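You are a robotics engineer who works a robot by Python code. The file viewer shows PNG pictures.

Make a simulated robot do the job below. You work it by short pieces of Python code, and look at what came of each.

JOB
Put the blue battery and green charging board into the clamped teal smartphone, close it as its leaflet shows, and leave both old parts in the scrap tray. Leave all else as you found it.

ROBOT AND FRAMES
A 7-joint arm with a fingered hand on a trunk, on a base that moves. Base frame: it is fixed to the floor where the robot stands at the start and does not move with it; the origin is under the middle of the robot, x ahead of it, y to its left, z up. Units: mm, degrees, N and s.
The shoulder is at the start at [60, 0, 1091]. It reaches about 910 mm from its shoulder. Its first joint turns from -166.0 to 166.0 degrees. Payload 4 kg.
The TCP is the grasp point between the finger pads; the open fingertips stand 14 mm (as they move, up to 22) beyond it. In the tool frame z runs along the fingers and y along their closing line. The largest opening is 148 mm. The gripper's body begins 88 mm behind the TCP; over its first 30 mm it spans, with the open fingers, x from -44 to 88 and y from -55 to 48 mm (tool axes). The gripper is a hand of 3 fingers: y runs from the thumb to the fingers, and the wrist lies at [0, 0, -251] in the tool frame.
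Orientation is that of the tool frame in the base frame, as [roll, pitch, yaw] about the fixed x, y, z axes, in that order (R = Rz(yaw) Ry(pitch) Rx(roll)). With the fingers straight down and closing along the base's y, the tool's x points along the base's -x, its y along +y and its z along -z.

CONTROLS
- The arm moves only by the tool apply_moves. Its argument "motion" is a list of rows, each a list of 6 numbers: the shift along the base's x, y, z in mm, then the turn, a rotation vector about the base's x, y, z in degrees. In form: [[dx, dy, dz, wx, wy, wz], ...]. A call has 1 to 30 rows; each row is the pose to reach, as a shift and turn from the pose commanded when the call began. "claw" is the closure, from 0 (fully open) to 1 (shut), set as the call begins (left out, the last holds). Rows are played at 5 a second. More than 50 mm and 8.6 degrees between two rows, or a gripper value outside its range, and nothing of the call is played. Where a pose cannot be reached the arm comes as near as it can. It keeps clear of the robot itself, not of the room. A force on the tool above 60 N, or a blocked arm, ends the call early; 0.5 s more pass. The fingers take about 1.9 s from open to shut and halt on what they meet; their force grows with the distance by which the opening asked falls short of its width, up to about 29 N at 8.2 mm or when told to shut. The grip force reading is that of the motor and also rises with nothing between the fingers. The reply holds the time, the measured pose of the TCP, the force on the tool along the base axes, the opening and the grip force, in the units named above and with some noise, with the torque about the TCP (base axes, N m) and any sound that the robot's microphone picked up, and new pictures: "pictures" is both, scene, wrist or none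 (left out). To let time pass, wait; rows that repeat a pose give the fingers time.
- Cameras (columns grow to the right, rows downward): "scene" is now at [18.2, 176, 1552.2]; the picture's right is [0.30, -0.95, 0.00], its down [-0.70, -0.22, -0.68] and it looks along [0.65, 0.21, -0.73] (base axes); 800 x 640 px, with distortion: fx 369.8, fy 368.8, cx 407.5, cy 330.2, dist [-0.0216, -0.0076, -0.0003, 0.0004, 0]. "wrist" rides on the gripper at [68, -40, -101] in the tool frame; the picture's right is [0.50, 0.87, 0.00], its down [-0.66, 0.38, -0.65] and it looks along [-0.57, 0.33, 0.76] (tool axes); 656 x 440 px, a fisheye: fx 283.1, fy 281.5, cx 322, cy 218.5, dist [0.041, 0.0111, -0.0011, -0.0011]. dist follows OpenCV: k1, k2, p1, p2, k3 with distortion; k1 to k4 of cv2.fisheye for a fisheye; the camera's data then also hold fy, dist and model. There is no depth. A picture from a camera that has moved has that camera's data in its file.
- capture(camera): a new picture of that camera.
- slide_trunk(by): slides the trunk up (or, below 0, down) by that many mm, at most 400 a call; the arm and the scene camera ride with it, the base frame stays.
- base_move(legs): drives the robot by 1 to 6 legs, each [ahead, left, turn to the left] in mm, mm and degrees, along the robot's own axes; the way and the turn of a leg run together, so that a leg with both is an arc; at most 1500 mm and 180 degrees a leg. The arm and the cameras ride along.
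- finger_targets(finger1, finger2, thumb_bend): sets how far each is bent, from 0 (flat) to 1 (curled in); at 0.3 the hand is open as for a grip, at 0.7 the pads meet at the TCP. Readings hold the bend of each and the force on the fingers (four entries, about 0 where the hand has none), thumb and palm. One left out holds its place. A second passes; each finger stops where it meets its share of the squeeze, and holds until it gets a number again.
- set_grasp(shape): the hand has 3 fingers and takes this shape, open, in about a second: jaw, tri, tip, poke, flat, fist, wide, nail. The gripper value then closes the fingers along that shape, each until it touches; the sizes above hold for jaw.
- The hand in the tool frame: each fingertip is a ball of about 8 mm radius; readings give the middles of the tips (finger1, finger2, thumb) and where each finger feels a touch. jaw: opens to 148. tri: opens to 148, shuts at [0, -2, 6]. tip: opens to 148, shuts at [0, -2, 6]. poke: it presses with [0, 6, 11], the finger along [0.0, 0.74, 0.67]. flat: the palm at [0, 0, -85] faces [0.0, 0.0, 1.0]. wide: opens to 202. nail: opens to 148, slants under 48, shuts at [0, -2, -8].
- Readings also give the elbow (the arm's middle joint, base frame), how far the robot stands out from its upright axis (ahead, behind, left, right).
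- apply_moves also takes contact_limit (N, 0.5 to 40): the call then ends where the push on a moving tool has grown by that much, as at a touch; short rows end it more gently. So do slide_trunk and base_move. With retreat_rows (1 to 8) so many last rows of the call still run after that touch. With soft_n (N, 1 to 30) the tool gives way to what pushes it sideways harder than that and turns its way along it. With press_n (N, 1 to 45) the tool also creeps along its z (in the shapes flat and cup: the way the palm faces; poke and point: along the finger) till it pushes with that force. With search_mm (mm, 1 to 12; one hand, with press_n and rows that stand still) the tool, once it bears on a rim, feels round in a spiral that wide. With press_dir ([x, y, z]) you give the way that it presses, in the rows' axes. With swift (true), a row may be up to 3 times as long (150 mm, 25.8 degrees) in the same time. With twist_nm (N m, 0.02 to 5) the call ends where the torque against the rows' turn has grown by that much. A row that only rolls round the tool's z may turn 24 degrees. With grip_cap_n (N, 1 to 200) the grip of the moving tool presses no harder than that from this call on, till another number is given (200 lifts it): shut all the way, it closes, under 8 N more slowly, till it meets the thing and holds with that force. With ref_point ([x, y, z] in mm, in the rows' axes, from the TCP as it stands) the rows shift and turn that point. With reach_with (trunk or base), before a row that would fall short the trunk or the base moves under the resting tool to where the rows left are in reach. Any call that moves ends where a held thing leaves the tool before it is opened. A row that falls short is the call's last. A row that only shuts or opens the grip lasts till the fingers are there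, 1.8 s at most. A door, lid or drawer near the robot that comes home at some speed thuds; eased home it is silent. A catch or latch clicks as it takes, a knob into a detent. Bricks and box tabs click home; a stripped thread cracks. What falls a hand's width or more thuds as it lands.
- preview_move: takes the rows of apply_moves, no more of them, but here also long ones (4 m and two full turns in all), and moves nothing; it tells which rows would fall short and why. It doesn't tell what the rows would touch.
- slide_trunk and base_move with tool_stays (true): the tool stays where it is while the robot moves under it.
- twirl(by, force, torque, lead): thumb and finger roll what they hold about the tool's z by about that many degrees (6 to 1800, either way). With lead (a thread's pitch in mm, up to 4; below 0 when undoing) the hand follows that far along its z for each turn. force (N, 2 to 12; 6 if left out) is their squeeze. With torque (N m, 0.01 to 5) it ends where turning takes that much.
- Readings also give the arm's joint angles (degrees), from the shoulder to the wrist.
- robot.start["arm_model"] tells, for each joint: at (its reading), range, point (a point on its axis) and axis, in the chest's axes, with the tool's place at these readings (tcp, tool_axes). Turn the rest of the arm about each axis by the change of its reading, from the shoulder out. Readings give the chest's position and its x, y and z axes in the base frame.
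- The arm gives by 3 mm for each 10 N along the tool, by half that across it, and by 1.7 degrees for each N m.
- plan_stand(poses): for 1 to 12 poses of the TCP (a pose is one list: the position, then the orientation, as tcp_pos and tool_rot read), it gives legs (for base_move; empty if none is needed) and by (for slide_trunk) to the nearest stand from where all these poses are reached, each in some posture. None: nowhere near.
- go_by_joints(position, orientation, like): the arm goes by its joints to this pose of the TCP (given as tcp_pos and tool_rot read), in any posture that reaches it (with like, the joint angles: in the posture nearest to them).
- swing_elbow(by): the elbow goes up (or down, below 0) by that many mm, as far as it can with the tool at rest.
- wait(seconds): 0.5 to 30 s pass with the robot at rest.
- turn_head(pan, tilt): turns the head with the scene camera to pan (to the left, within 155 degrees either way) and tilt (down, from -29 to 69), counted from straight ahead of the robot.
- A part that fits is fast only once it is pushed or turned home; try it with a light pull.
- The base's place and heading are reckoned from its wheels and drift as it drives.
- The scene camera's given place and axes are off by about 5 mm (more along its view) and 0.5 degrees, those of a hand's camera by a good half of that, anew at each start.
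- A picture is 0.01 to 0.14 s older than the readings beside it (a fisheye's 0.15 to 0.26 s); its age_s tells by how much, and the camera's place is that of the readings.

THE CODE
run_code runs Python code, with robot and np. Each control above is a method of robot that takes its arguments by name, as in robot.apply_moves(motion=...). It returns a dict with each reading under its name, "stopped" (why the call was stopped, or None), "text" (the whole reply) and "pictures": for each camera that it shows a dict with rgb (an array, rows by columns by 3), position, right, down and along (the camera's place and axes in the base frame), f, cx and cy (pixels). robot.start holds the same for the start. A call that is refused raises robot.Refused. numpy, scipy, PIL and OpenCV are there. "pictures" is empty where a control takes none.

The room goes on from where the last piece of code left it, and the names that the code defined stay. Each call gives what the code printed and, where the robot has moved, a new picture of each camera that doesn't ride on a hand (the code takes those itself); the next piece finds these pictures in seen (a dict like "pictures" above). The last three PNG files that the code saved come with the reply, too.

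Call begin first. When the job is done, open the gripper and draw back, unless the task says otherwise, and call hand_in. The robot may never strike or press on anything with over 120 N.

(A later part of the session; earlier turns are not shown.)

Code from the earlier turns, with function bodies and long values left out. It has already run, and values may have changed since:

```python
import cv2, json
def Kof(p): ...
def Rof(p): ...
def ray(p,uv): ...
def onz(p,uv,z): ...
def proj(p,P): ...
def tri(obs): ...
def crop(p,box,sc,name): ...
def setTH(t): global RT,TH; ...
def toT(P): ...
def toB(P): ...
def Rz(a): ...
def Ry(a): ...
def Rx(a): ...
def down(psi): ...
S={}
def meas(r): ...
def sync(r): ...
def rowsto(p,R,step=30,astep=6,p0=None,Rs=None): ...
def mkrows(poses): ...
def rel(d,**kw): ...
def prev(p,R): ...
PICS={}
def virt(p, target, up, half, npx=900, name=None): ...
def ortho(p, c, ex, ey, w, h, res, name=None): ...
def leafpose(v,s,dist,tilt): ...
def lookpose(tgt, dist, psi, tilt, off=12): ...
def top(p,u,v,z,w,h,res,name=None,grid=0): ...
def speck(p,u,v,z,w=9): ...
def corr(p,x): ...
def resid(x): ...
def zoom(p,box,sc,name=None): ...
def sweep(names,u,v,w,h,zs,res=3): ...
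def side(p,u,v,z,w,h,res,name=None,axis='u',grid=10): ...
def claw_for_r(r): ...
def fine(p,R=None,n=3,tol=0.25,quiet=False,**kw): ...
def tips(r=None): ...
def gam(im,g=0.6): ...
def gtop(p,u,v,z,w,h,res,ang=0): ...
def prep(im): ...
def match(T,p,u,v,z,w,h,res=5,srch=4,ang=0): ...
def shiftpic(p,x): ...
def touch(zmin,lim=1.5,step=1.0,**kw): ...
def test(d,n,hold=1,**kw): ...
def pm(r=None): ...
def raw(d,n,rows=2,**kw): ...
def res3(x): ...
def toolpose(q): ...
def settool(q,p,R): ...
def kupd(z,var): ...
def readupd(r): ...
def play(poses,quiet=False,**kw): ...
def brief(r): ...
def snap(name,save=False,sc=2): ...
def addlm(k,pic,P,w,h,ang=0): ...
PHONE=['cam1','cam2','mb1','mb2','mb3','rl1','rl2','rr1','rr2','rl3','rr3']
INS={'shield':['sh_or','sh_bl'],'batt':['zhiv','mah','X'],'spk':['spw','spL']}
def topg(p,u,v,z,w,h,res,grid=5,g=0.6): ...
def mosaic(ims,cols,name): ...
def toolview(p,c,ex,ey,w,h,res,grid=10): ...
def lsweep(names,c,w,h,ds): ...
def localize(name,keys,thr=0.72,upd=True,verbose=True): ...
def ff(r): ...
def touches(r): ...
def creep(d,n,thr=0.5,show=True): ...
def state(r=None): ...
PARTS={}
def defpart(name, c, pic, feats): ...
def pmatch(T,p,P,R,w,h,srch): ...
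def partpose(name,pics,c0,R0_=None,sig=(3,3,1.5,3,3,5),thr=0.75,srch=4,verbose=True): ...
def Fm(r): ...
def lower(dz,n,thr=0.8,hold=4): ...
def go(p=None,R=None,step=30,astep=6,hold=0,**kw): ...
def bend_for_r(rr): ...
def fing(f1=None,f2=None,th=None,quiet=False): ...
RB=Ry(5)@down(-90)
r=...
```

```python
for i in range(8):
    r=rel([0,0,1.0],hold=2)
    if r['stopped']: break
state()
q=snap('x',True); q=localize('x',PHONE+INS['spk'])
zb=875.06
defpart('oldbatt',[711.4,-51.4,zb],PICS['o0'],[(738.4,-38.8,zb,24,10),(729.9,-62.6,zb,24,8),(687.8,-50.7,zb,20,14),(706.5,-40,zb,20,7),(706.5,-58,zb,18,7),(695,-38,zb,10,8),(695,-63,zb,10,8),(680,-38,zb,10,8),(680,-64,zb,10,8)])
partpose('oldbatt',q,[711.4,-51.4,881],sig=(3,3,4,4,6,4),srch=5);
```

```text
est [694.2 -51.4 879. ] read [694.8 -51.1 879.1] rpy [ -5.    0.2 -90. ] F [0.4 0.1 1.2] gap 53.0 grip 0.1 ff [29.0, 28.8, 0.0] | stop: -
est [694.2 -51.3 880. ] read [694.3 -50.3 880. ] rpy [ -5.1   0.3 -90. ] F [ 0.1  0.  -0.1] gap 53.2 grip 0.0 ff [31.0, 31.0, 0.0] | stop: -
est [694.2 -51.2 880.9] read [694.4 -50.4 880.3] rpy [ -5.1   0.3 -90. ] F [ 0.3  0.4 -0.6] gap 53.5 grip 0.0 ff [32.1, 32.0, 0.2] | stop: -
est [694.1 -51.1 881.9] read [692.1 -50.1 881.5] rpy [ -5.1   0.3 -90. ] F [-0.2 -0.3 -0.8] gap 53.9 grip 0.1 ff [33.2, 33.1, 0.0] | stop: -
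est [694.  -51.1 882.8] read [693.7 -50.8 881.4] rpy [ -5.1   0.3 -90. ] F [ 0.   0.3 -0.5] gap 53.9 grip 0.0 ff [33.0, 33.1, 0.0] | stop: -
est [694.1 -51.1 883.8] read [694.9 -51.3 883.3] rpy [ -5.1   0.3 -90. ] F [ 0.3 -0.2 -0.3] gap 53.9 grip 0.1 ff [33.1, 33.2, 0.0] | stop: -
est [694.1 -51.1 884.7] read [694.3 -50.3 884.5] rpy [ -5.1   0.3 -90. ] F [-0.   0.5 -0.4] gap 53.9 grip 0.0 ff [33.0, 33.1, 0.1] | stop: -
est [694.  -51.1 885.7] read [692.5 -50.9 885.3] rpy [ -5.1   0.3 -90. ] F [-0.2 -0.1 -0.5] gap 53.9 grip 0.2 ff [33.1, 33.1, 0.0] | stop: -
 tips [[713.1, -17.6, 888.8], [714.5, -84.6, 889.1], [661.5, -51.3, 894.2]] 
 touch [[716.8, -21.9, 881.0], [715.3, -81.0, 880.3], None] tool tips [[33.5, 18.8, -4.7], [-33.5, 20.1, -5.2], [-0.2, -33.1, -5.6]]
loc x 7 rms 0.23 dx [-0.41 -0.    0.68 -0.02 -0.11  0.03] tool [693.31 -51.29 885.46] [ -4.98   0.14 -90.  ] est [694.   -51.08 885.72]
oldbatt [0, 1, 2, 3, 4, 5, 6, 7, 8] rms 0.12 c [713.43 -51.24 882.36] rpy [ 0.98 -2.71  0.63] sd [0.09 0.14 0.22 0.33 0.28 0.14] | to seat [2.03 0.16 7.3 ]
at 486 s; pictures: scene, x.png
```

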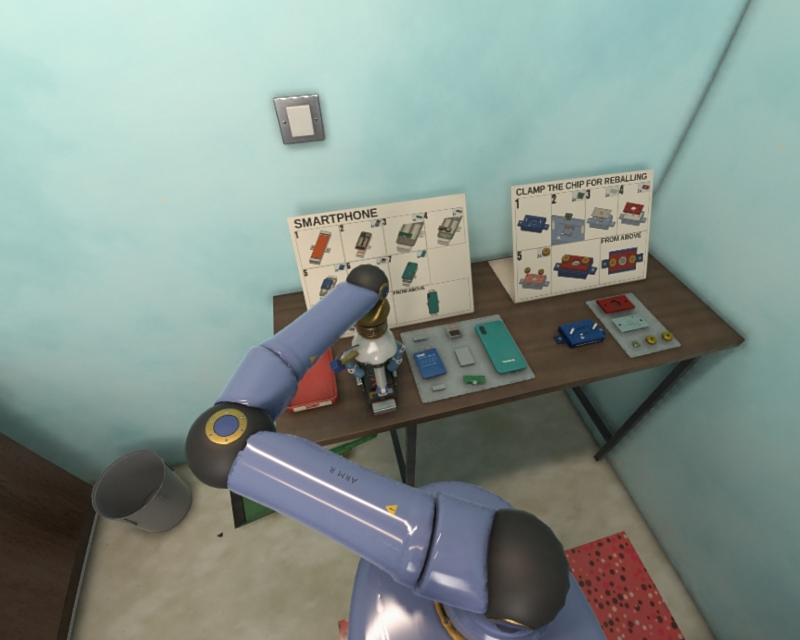

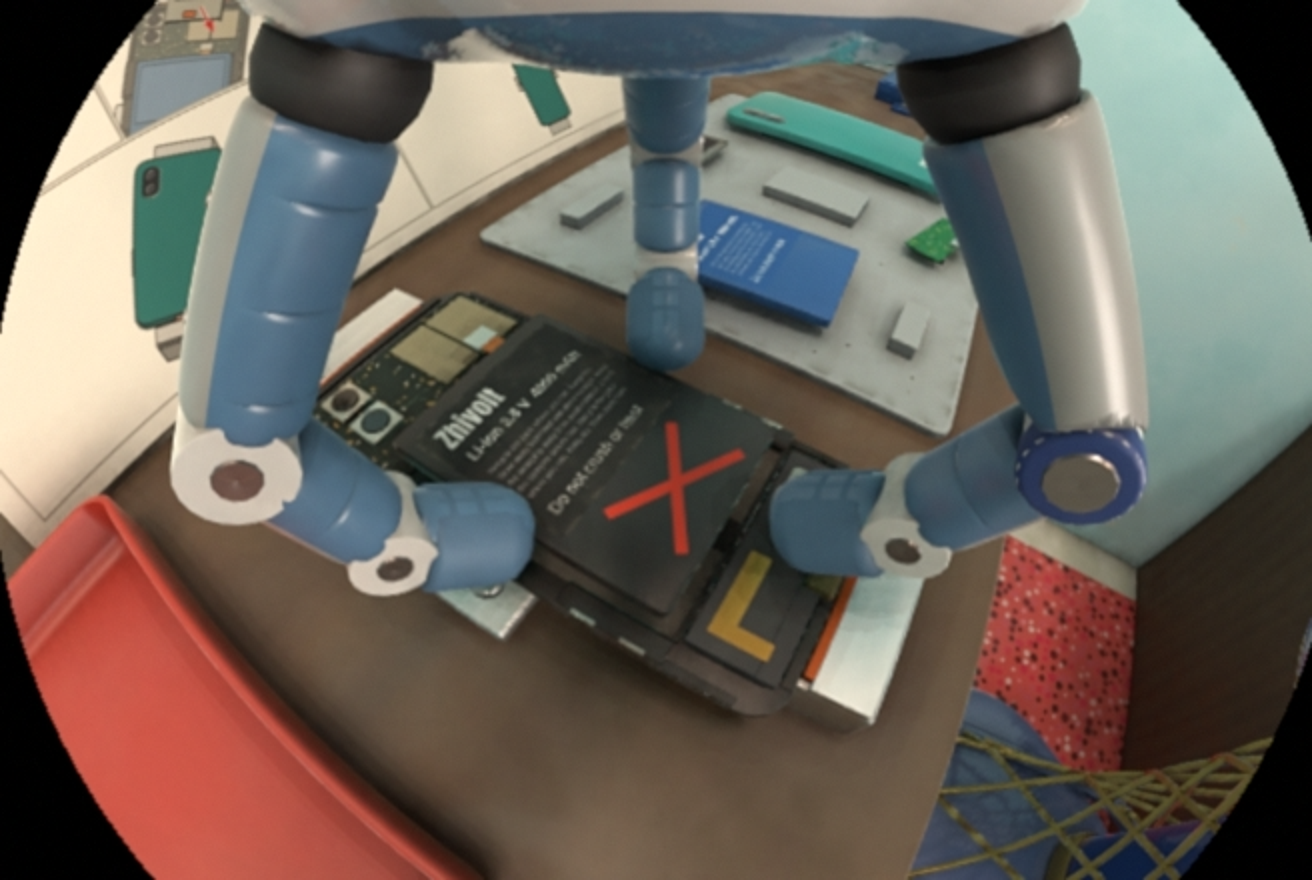

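```python
go([694,-51,915],RB,step=5,quiet=True)
r=go([720,85,920],RB,step=12); 
q=snap('tr0',True)
mosaic([topg(PICS[n],750,85,zz,130,190,3.5,g=1,grid=10) for zz in (870,) for n in ['a0','tr0','s1']],3,'a.png')
```

```text
est [720.4  85.3 919.8] read [721.3  86.  918.4] rpy [ -5.2   0.1 -90. ] F [-0.2 -0.2 -1.8] gap 54.0 grip 0.1 ff [31.7, 31.6, 0.0] | stop: -
at 491 s; pictures: scene, tr0.png, a.png
```

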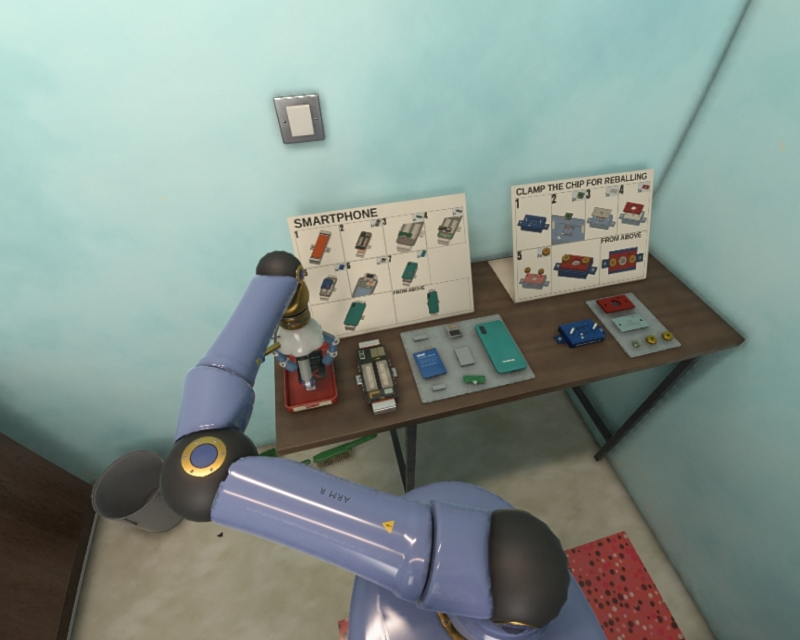

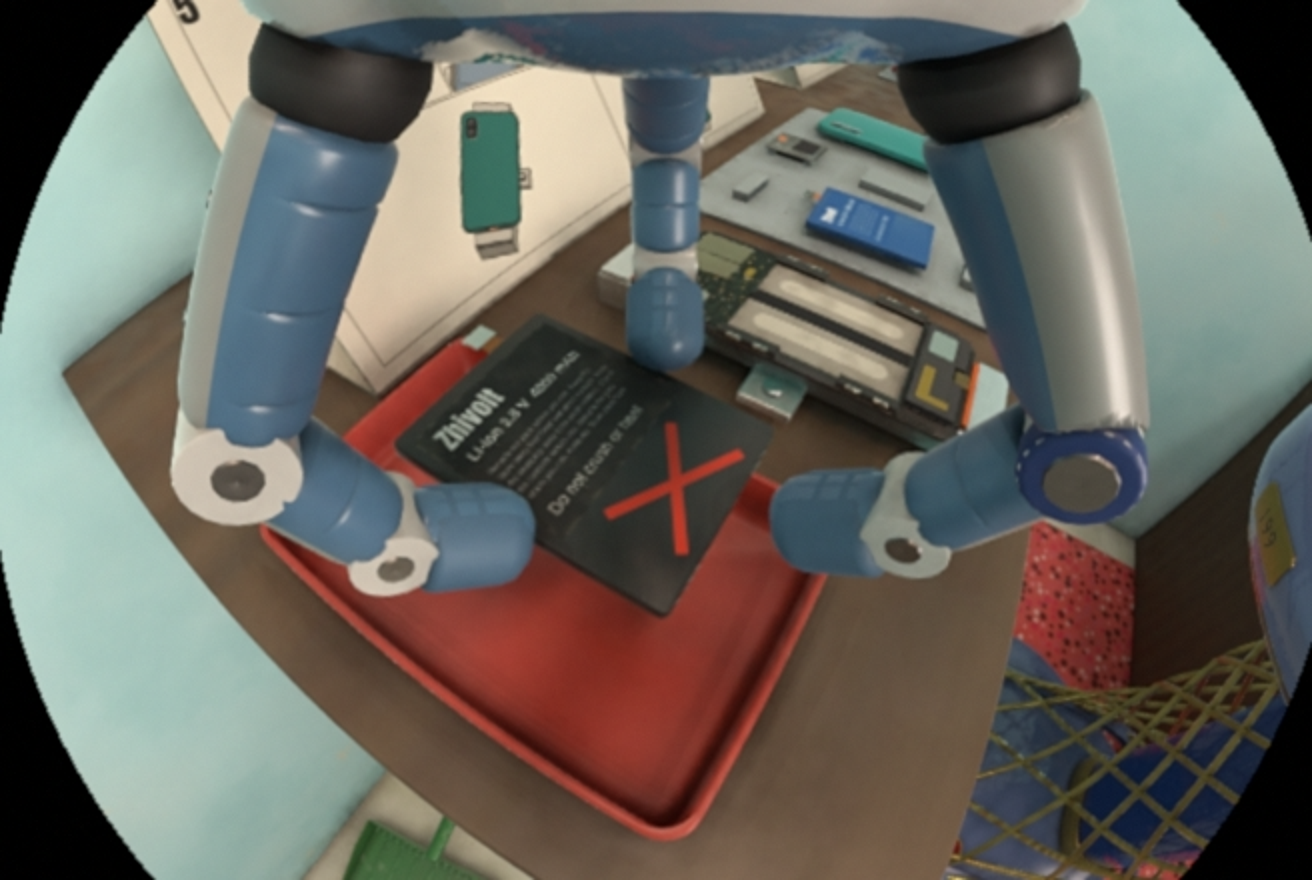

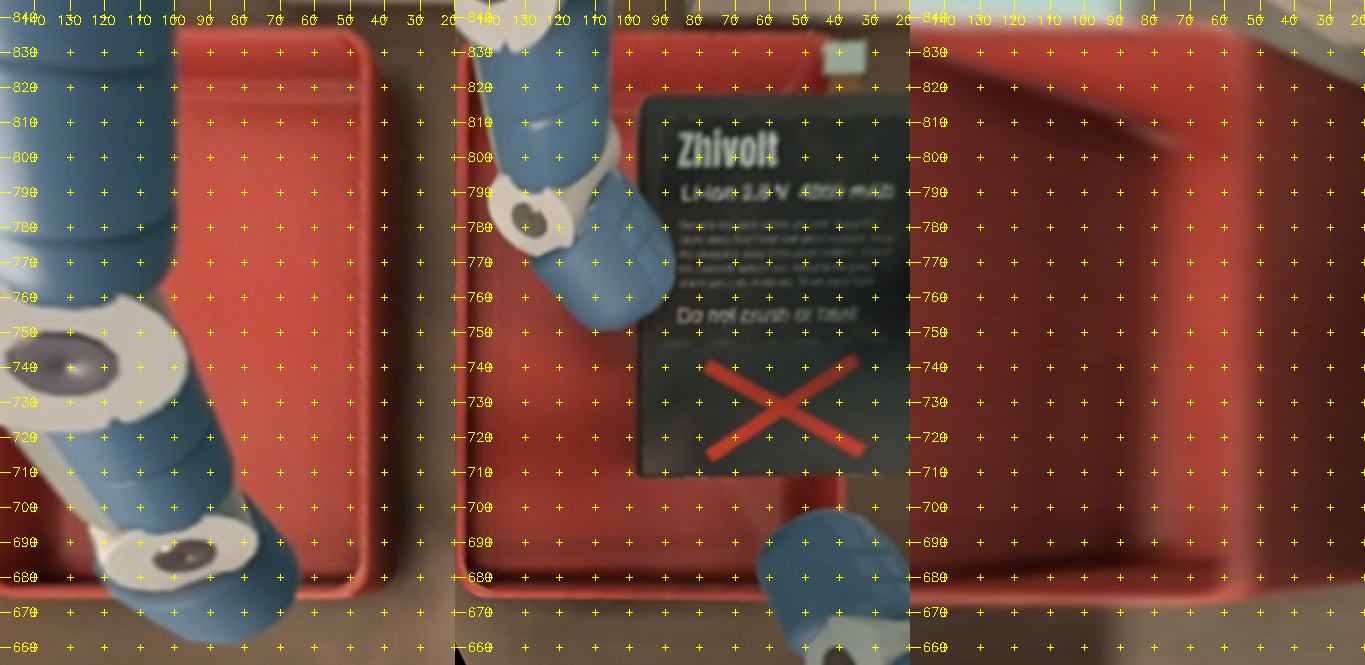

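```python
go([753,96,895],RB,step=8,quiet=True)
r=go([753,96,863],RB,step=1.5,contact_limit=2); state()
snap('x',True);
```

```text
est [753.1  95.8 868.2] read [753.6  95.4 868.2] rpy [ -5.   -0.1 -90. ] F [-0.4  0.2  1.1] gap 54.0 grip 0.0 ff [31.3, 32.7, 0.0] | stop: stopped in row 20: the force on the tool changed by as much 
 tips [[773.1, 128.8, 871.6], [773.6, 62.3, 871.6], [720.6, 95.6, 876.7]] 
 touch [[775.5, 124.7, 862.5], [775.0, 66.9, 862.3], None] tool tips [[33.0, 19.6, -5.1], [-33.5, 20.1, -5.2], [-0.2, -33.1, -5.6]]
at 498 s; pictures: scene, x.png
```

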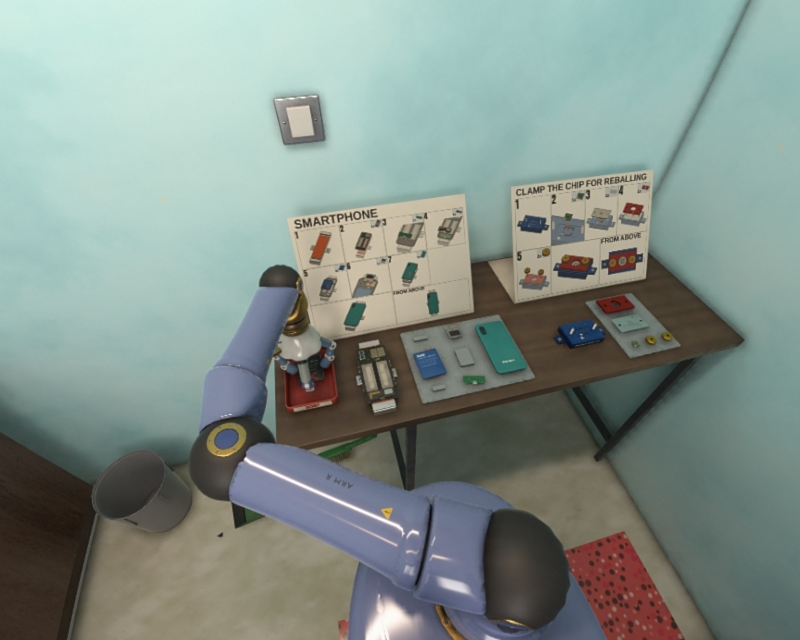

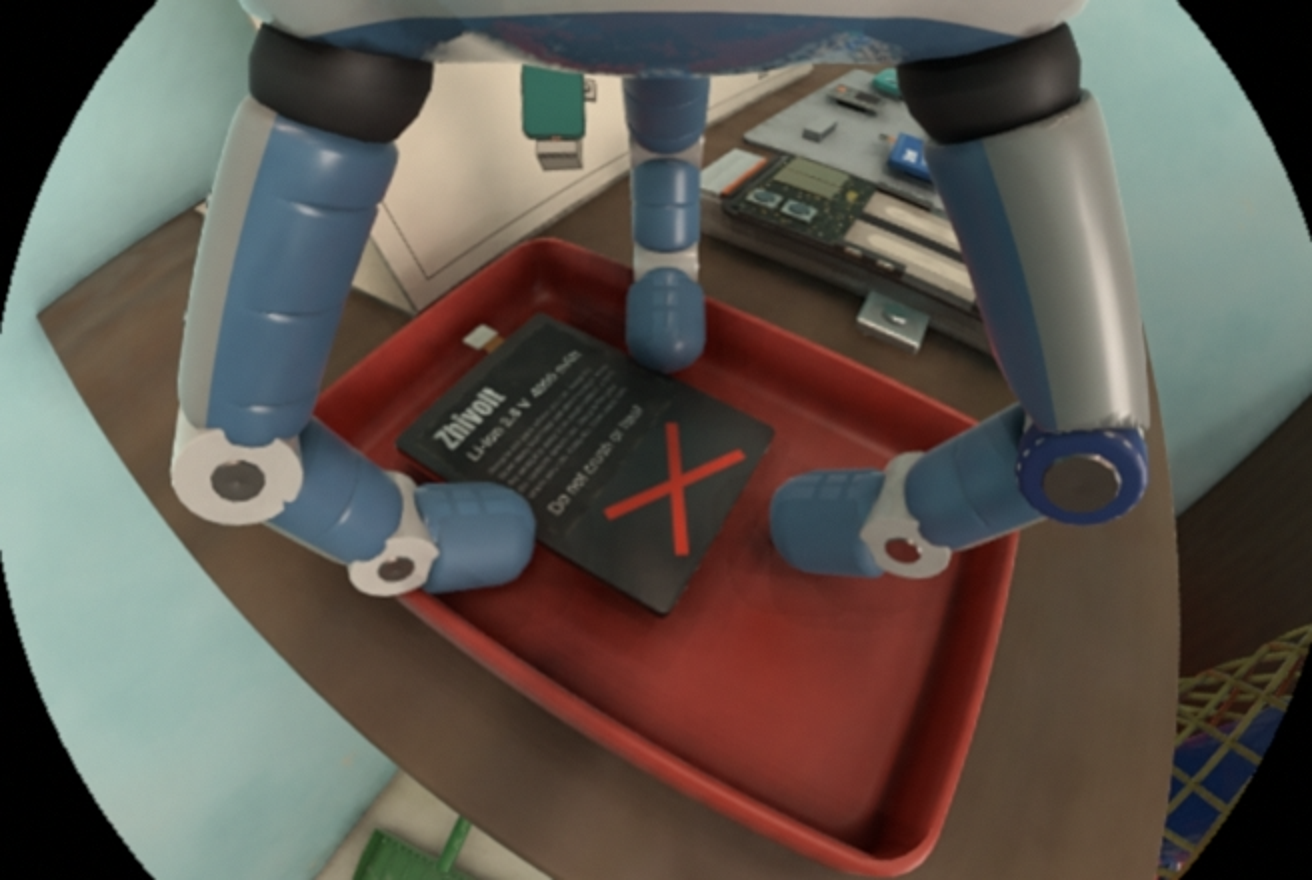

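```python
rel([0,0,2.5],quiet=True)
r=go(claw=claw_for_r(42),hold=6); state()
r=rel([0,0,45],step=6); snap('x',True)
go([700,-20,925],down(-90),quiet=True)
robot.set_grasp(shape='jaw')
for nm,p,psi in [('c0',[675,-52,900],-120),('c1',[670,-52,900],-210),('c2',[675,-52,900],-120),('c3',[680,-52,900],-30)]:
    go(np.array(p)+[0,0,10],down(psi),quiet=True); go(p,quiet=True); snap(nm); localize(nm,PHONE+INS['spk'])
mosaic([topg(PICS[n],668,-52,875,84,60,9) for n in ['c0','c1','c3','o0']],2,'a.png')
```

```text
est [753.3  95.6 870.7] read [753.9  94.5 870.8] rpy [ -5.1   0.  -90. ] F [-0.1  0.2  1.7] gap 67.2 grip 0.1 ff [11.4, 12.3, 0.0] | stop: -
 tips [[770.3, 126.4, 867.7], [774.5, 63.0, 866.0], [710.7, 95.7, 870.6]] 
 touch [[772.6, 123.7, 858.1], [777.3, 66.0, 857.5], None] tool tips [[30.8, 17.2, 1.5], [-32.6, 21.6, 2.8], [0.1, -42.4, 3.8]]
est [753.1  96.  915.5] read [752.9  97.9 914.6] rpy [ -5.1   0.2 -90. ] F [ 1.4 -0.3 -1.3] gap 67.6 grip 0.1 ff [0.7, 0.9, 0.0] | stop: -
loc c0 8 rms 0.29 dx [ 0.02  0.34  0.28  0.04 -0.04 -0.02] tool [674.66 -53.67 901.24] [  -0.04    0.13 -119.9 ] est [675.02 -52.25 900.4 ]
loc c1 8 rms 0.14 dx [ 0.61  0.02  0.53  0.02 -0.04 -0.01] tool [669.5  -51.7  899.92] [  0.03  -0.09 149.85] est [669.88 -51.62 900.04]
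loc c2 8 rms 0.2 dx [-0.18  0.29  0.68  0.06 -0.03 -0.08] tool [674.25 -53.12 900.19] [  -0.06    0.   -120.11] est [674.79 -52.38 899.86]
loc c3 9 rms 0.17 dx [-0.34  0.05 -0.71 -0.01 -0.02 -0.03] tool [680.8  -52.8  900.72] [  0.04   0.12 -29.78] est [680.44 -52.53 899.93]
at 523 s; pictures: scene, x.png, a.png
```

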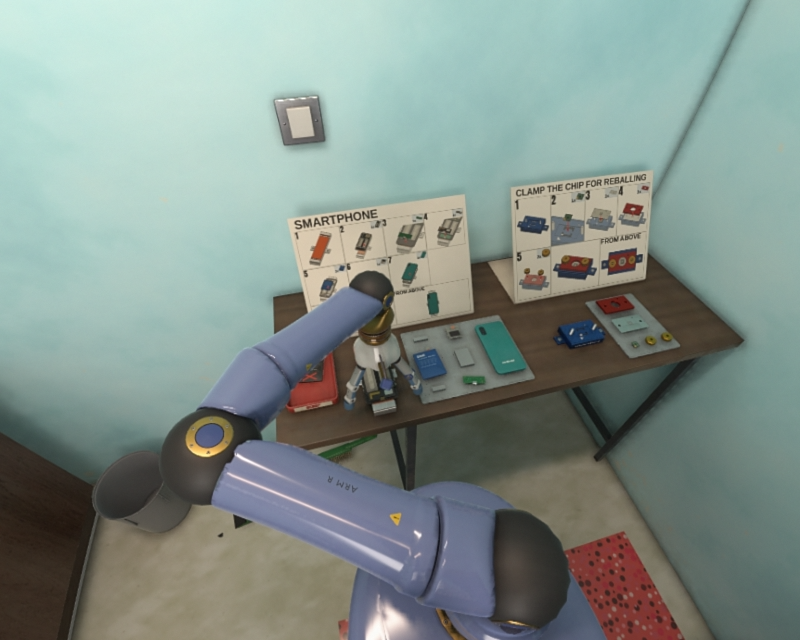

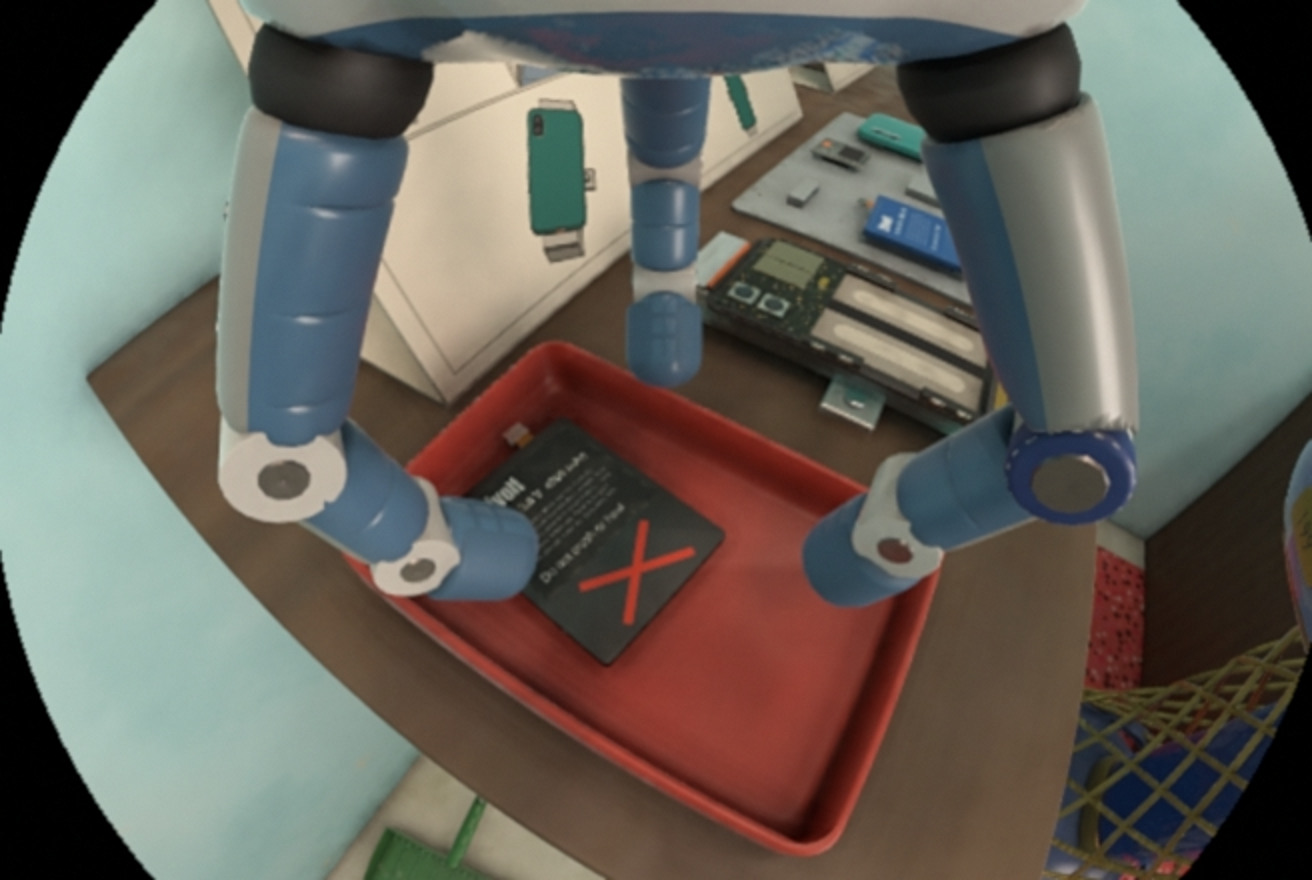

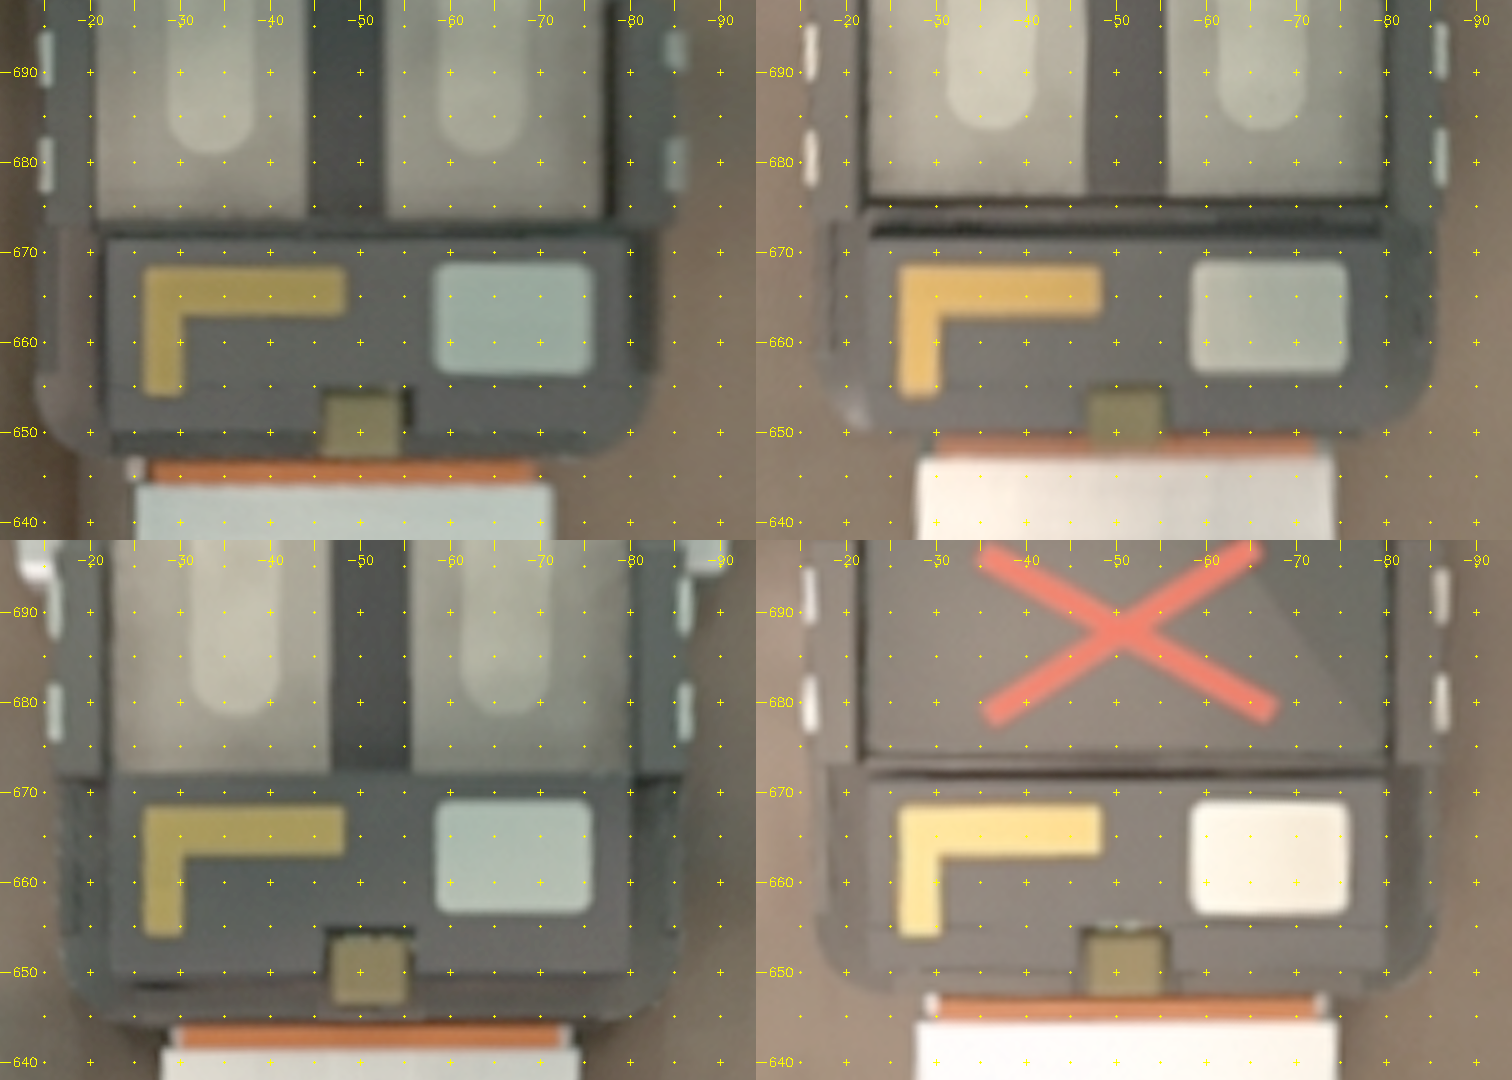

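```python
zs=875.0
defpart('spk',[660.75,-51.2,zs],PICS['c3'],[(668.3,-26.5,zs,7,6),(665.7,-47.5,zs,7,9),(655.5,-28.2,zs,8,6),(663,-30.5,zs,7,7),(668.5,-59,zs,7,6),(668.5,-75.3,zs,7,6),(657,-59.5,zs,6,6),(657,-75.3,zs,7,6)])
for n in ['c0','c1','c2','o0']: partpose('spk',PICS[n],PARTS['spk']['c'])
# extra fixed landmarks: chips on the main board and adhesive ends in the bay
def newlm(k,ref,views,u,v,w,h,zr):
    best=None
    for z in zr:
        P=toT(onz(PICS[ref],proj(PICS[ref],toB([u,v,874])),z)[0]); T=prep(gtop(PICS[ref],*P,w,h,5))
        s=np.mean([cv2.matchTemplate(prep(gtop(PICS[n],*P,w,h,5)),T,cv2.TM_CCOEFF_NORMED)[0,0] for n in views])
        if best is None or s>best[0]: best=(s,P)
    addlm(k,PICS[ref],best[1],w,h); print(k,best[1],round(best[0],2))
for k,u,v in [('ch1',762.5,-50),('ch2',762.5,-81),('ch3',787.7,-50),('ch4',787.7,-81),('ch5',787.7,-64.5)]:
    newlm(k,'b1',['b0','b2'],u,v,6,6,np.arange(872,875.5,.1))
for k,u,v in [('ad1',684,-36),('ad2',684,-66.3)]:
    newlm(k,'c1',['c0','c3'],u,v,14,8,np.arange(869,873,.1))
PHONE+=['ch1','ch2','ch3','ch4','ch5','ad1','ad2']
robot.set_grasp(shape='nail')
r=go([680.7,-51.2,893],down(-30),claw=claw_for_r(40.5),grip_cap_n=7,hold=10)
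robot.wait(seconds=1.5)
snap('x'); localize('x',PHONE+INS['spk']); state()
go([680.7,-51.2,885],down(-30),step=3,quiet=True)
snap('x'); localize('x',PHONE+INS['spk'])
go([680.7,-51.2,884],down(-30),step=3,quiet=True)
r=creep([0,0,-0.5],12,thr=0.6); state()
snap('x',True);
```

```text
spk [0, 1, 2, 3, 4, 5, 6, 7] rms 0.1 c [660.52 -51.72 874.01] rpy [-0.69 -0.07 -0.17] sd [0.08 0.4  0.71 0.61 0.9  0.13] | to seat [-0.23 -0.52 -0.99]
spk [0, 1, 2, 3, 4, 5, 6, 7] rms 0.1 c [660.61 -51.17 874.86] rpy [-0.   -0.18 -0.07] sd [0.19 0.05 0.26 0.56 0.73 0.38] | to seat [-0.14  0.03 -0.14]
spk [0, 1, 2, 3, 4, 5, 6, 7] rms 0.08 c [660.54 -51.66 874.01] rpy [-0.62 -0.1  -0.05] sd [0.08 0.41 0.7  0.6  0.88 0.14] | to seat [-0.21 -0.46 -0.99]
spk [0, 1, 2, 3, 4, 5, 6, 7] rms 0.09 c [660.68 -51.18 875.13] rpy [-0.87 -0.64  0.07] sd [0.08 0.07 0.36 1.25 1.68 0.26] | to seat [-0.07  0.02  0.13]
ch1 [762.02 -49.98 873.  ] 0.96
ch2 [762.11 -81.19 873.2 ] 0.98
ch3 [787.53 -49.99 873.4 ] 0.94
ch4 [787.48 -81.19 873.2 ] 0.95
ch5 [787.53 -64.56 873.4 ] 0.95
ad1 [682.2  -35.54 870.5 ] 0.99
ad2 [682.2  -66.71 870.5 ] 0.97
est [680.8 -51.2 893. ] read [681.7 -50.6 892.6] rpy [  0.1   0.  -29.7] F [-0.  -0.2  0.1] gap 64.1 grip 0.0 ff [0.1, 0.1, 0.1] | stop: -
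loc x 12 rms 0.27 dx [ 0.49 -0.45 -0.01 -0.12 -0.06  0.04] tool [680.38 -50.28 892.91] [ -0.03   0.   -29.82] est [680.78 -51.15 892.95]
 tips [[660.4, -16.2, 890.0], [720.4, -50.8, 890.5], [660.4, -85.1, 891.0]] 
 touch None tool tips [[34.7, 19.9, 2.9], [-34.5, 19.8, 2.4], [0.5, -39.8, 2.0]]
loc x 12 rms 0.3 dx [ 0.35  0.17 -1.2  -0.02  0.03  0.02] tool [681.01 -50.89 885.28] [  0.12   0.13 -30.31] est [680.7  -51.16 885.03]
[680.67 -51.11 883.48] [0.8 0.  0. ] [0.3 0.1 0.7] [[660.8, -16.8, 872.3], None, None]
 tips [[660.6, -16.5, 880.6], [720.4, -51.2, 881.1], [660.3, -85.3, 881.5]] 
 touch [[660.8, -16.8, 872.3], None, None] tool tips [[34.7, 19.9, 2.9], [-34.5, 19.8, 2.4], [0.5, -39.8, 2.0]]
at 532 s; pictures: scene, x.png
```

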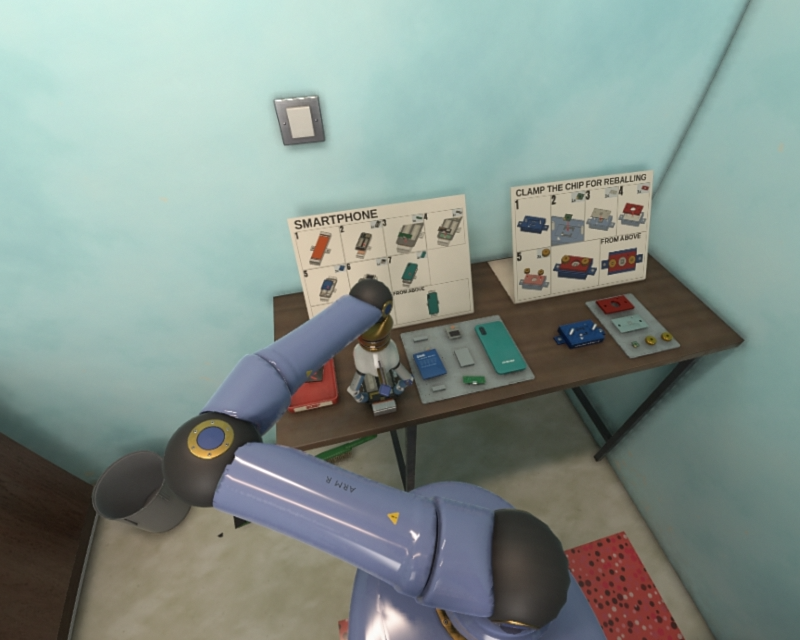

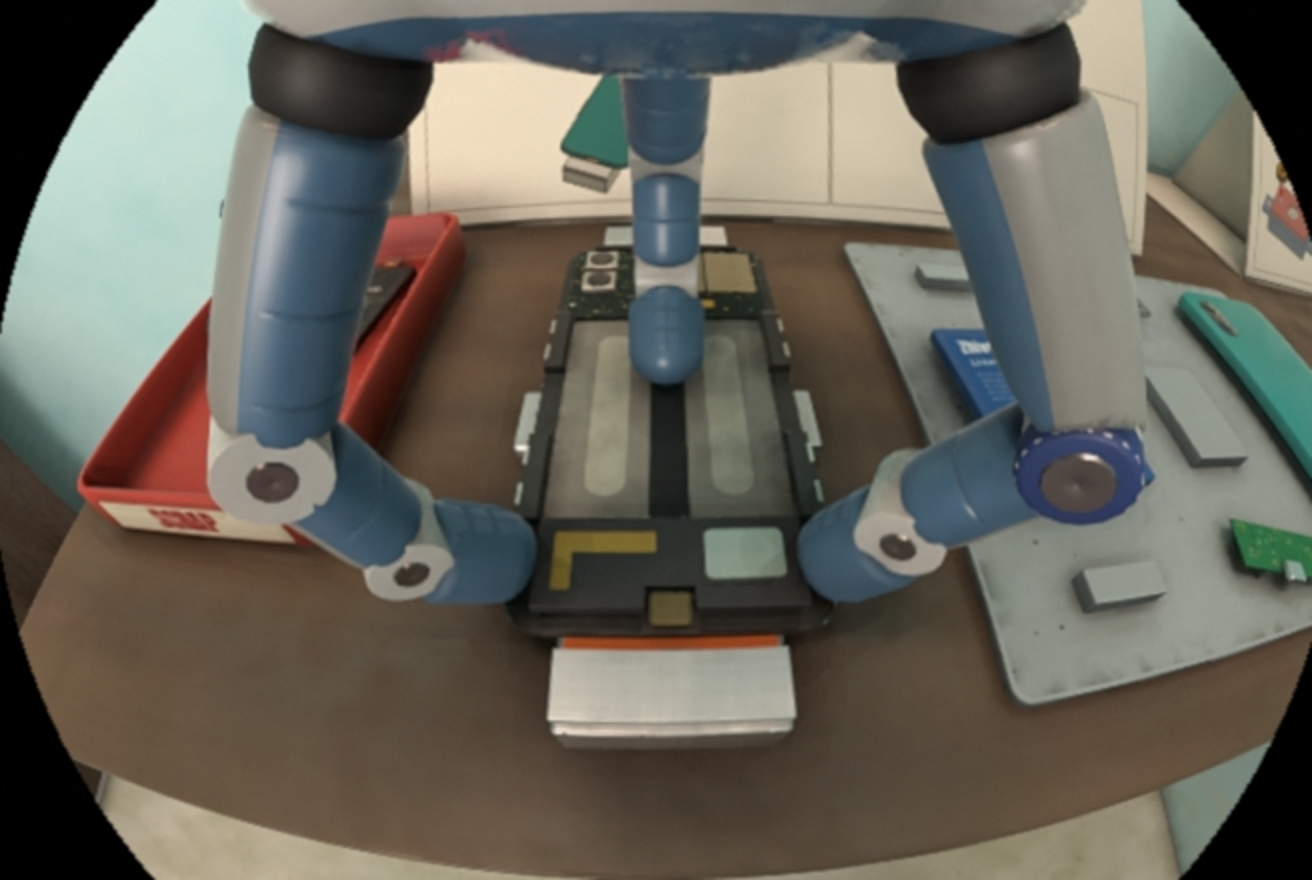

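```python
r=go(claw=claw_for_r(38.4),hold=6); state()
r=creep([0,0,-0.5],8,thr=0.9); state()
r=go(claw=claw_for_r(34),hold=8); state()
snap('x',True);
```

```text
est [680.7 -51.1 883.5] read [680.3 -50.  883. ] rpy [  0.    0.2 -30.3] F [-0.6 -0.3  0.3] gap 61.0 grip 1.5 ff [0.6, 0.0, 0.8] | stop: -
 tips [[661.2, -19.2, 884.1], [716.0, -51.1, 883.5], [661.9, -82.9, 884.4]] 
 touch [[658.7, -22.7, 875.2], None, [658.5, -81.4, 875.7]] tool tips [[32.8, 17.9, -0.6], [-30.6, 17.7, 0.0], [0.4, -36.9, -0.9]]
[680.69 -51.13 882.22] [0.3 0.  0. ] [0.  0.3 0.3] None
 tips [[661.6, -18.0, 882.0], [719.5, -51.6, 881.8], [661.4, -84.9, 882.2]] 
 touch None tool tips [[33.1, 19.2, 0.2], [-33.8, 19.0, 0.4], [-0.2, -38.9, 0.0]]
est [680.7 -51.1 882.2] read [681.1 -51.6 882.2] rpy [  0.    0.2 -30.3] F [-0.2  0.   0.2] gap 53.0 grip 0.0 ff [0.0, 0.0, 0.1] | stop: -
 tips [[663.9, -22.5, 888.0], [715.0, -51.5, 887.4], [663.0, -81.1, 887.3]] 
 touch None tool tips [[28.8, 16.4, -5.8], [-29.9, 16.8, -5.2], [0.3, -34.8, -5.1]]
at 538 s; pictures: scene, x.png
```

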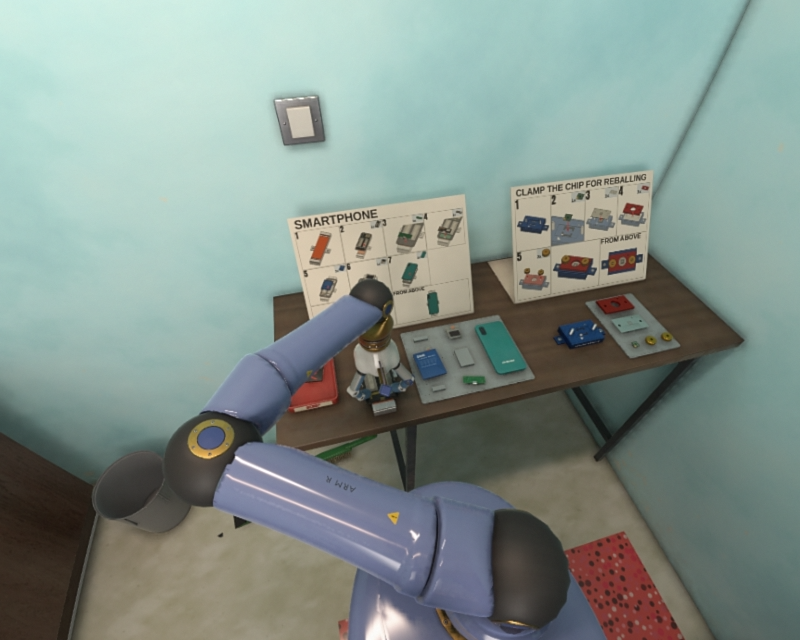

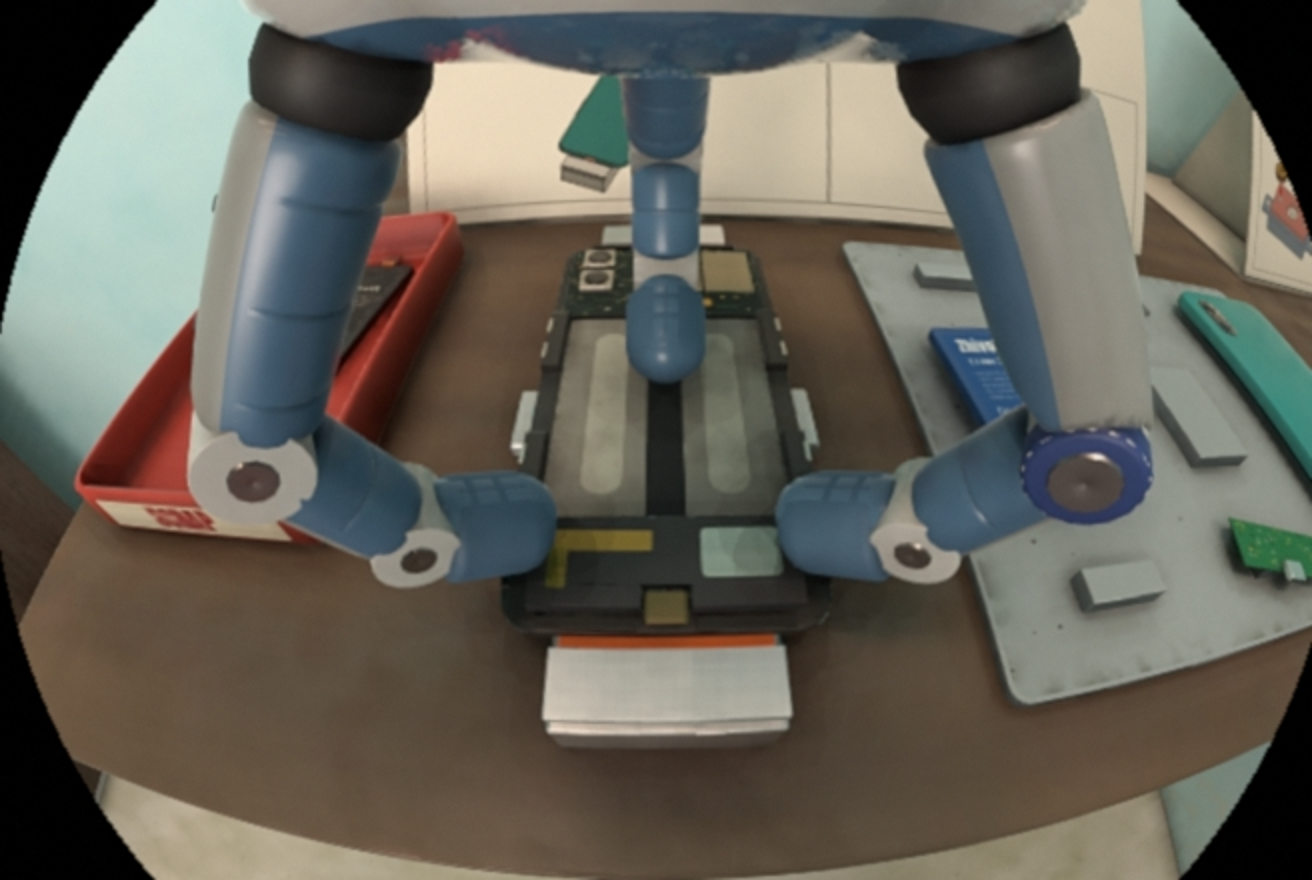

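```python
def creep(d,n,thr=0.5,show=True,both=None):
    for i in range(n):
        r=rel(d,hold=2,quiet=True)
        if show: print(S['p'].round(2),ff(r),Fm(r).round(1),touches(r),(r['stopped'] or '')[:50])
        if ff(r).max()>thr or (r['stopped'] and 'held thing' not in r['stopped']): break
    return r
go([682.3,-51.2,888],down(-30),quiet=True)
r=go(claw=claw_for_r(43),hold=5,quiet=True); r=go(claw=claw_for_r(39.3),hold=8); robot.wait(seconds=1.5)
snap('x'); localize('x',PHONE+INS['spk']); state()
go([682.3,-51.2,884.5],down(-30),quiet=True)
r=creep([0,0,-0.5],12,thr=1.5); state()
```

```text
est [682.2 -51.2 888.2] read [681.  -51.5 888.3] rpy [  0.    0.2 -30.3] F [ 0.   0.1 -0.2] gap 62.3 grip 0.0 ff [0.1, 0.0, 0.0] | stop: -
loc x 11 rms 0.35 dx [ 0.65  0.19  0.17 -0.06 -0.04 -0.01] tool [681.69 -51.22 888.32] [ -0.03   0.06 -30.31] est [682.22 -51.23 888.25]
 tips [[662.3, -17.6, 887.0], [721.6, -52.5, 888.4], [661.9, -84.8, 887.9]] 
 touch None tool tips [[34.0, 19.1, 1.3], [-34.8, 18.8, -0.1], [0.5, -39.2, 0.4]]
[682.28 -51.13 883.93] [0.1 0.1 0.1] [-0.1  0.4  0.2] None 
[682.28 -51.13 883.43] [0.1 0.  0. ] [ 0.   0.  -0.3] None 
[682.3  -51.12 882.98] [0. 0. 0.] [ 0.1  0.3 -0.1] None 
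[682.3  -51.12 882.48] [0. 0. 0.] [-0.1 -0.  -0.1] None 
[682.28 -51.2  882.01] [0.3 0.1 0.1] [-0.  -0.   0.2] [[663.7, -22.7, 874.3], None, None] 
[682.29 -51.26 881.53] [0.2 0.  0. ] [-0.  -0.2 -0.1] None 
[682.29 -51.26 881.03] [0.2 0.  0.2] [-0.1  0.   0.7] None 
[682.3  -51.2  880.53] [1.3 0.  1.6] [0.1 0.2 2.8] [[665.8, -17.4, 871.5], None, [660.6, -86.1, 869.8]] 
 tips [[663.0, -17.2, 880.5], [721.8, -52.3, 880.6], [662.8, -84.5, 880.3]] 
 touch [[665.8, -17.4, 871.5], None, [660.6, -86.1, 869.8]] tool tips [[33.7, 19.8, 0.0], [-34.8, 18.8, -0.1], [0.2, -38.6, 0.2]]
at 553 s; pictures: scene
```

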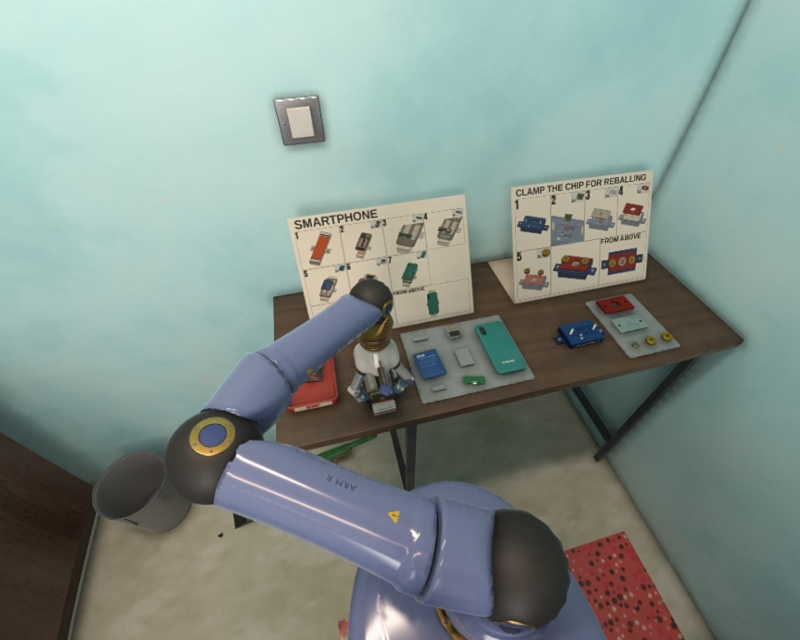

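```python
r=go(claw=claw_for_r(37.2),hold=6); state()
r=robot.wait(seconds=1); S['r']=r; brief(r); state()
```

```text
est [682.3 -51.2 880.5] read [682.3 -51.4 880.3] rpy [  0.    0.2 -30.3] F [-1.6  0.4  1.8] gap 59.3 grip 2.0 ff [1.3, 0.0, 1.2] | stop: -
 tips [[663.0, -18.3, 881.0], [717.3, -52.0, 882.0], [663.4, -83.4, 881.7]] 
 touch [[661.6, -21.1, 873.4], None, [662.8, -80.5, 874.3]] tool tips [[33.2, 18.8, -0.5], [-30.7, 16.8, -1.5], [0.3, -37.4, -1.2]]
est [682.3 -51.2 880.5] read [682.3 -51.5 879.9] rpy [  0.    0.2 -30.3] F [-0.8  0.6  0.5] gap 58.4 grip 1.3 ff [1.8, 0.1, 1.2] | stop: -
 tips [[663.6, -17.3, 881.7], [717.1, -50.7, 883.5], [664.1, -83.1, 882.1]] 
 touch [[660.6, -23.1, 873.4], None, [660.4, -80.1, 873.5]] tool tips [[33.2, 20.0, -1.2], [-29.9, 17.8, -3.0], [-0.2, -36.7, -1.6]]
at 556 s; pictures: scene
```

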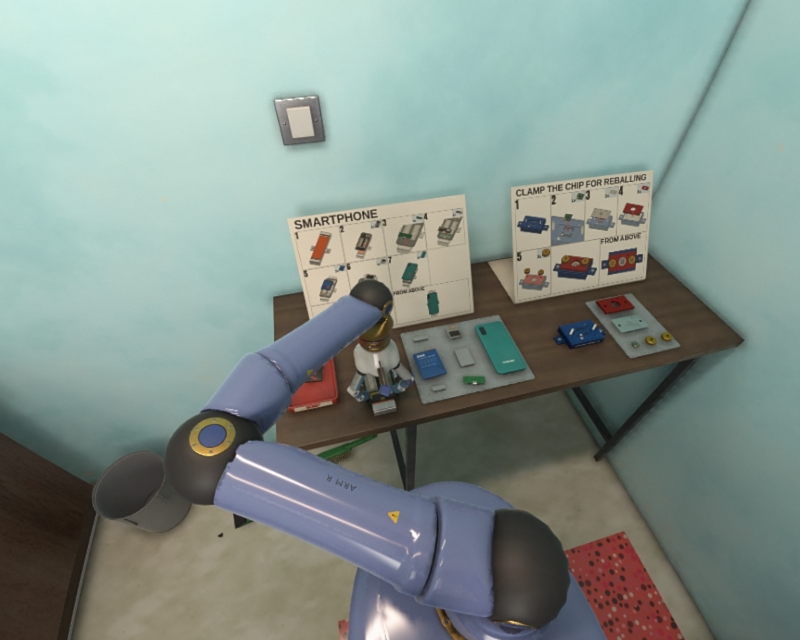

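```python
r=rel([0,0,-0.4],hold=1)
r=go(claw=claw_for_r(33),hold=6); state()
if 'heard' not in r['text']:
    r=robot.wait(seconds=1); S['r']=r; brief(r); state()
snap('x',True);
```

```text
est [682.3 -51.2 880.1] read [682.5 -51.3 880.1] rpy [  0.    0.2 -30.3] F [ 0.4 -0.1  0.4] gap 58.7 grip 1.0 ff [1.0, 0.0, 1.0] | stop: -
est [682.3 -51.2 880.1] read [682.  -51.4 880. ] rpy [  0.    0.2 -30.2] F [-1.2 -0.5  0.7] gap 57.5 grip 6.6 ff [6.2, 0.0, 6.6] | stop: -
 tips [[665.0, -18.0, 881.7], [710.6, -50.7, 884.4], [664.1, -83.1, 881.7]] 
 touch [[660.8, -21.3, 873.2], None, [660.3, -80.1, 873.7]] tool tips [[31.6, 20.1, -1.6], [-24.2, 14.6, -4.3], [-0.2, -36.7, -1.6]]
est [682.3 -51.2 880.1] read [682.  -51.3 879.9] rpy [ -0.1   0.2 -30.2] F [-1.6 -0.1  0.5] gap 56.9 grip 7.3 ff [6.6, 0.0, 6.9] | stop: -
 tips [[665.0, -18.0, 881.7], [710.6, -50.7, 884.4], [664.1, -83.1, 881.7]] 
 touch [[660.3, -21.7, 873.2], None, [660.2, -79.7, 873.1]] tool tips [[31.6, 20.1, -1.6], [-24.2, 14.6, -4.3], [-0.2, -36.7, -1.6]]
at 560 s; pictures: scene, x.png
```

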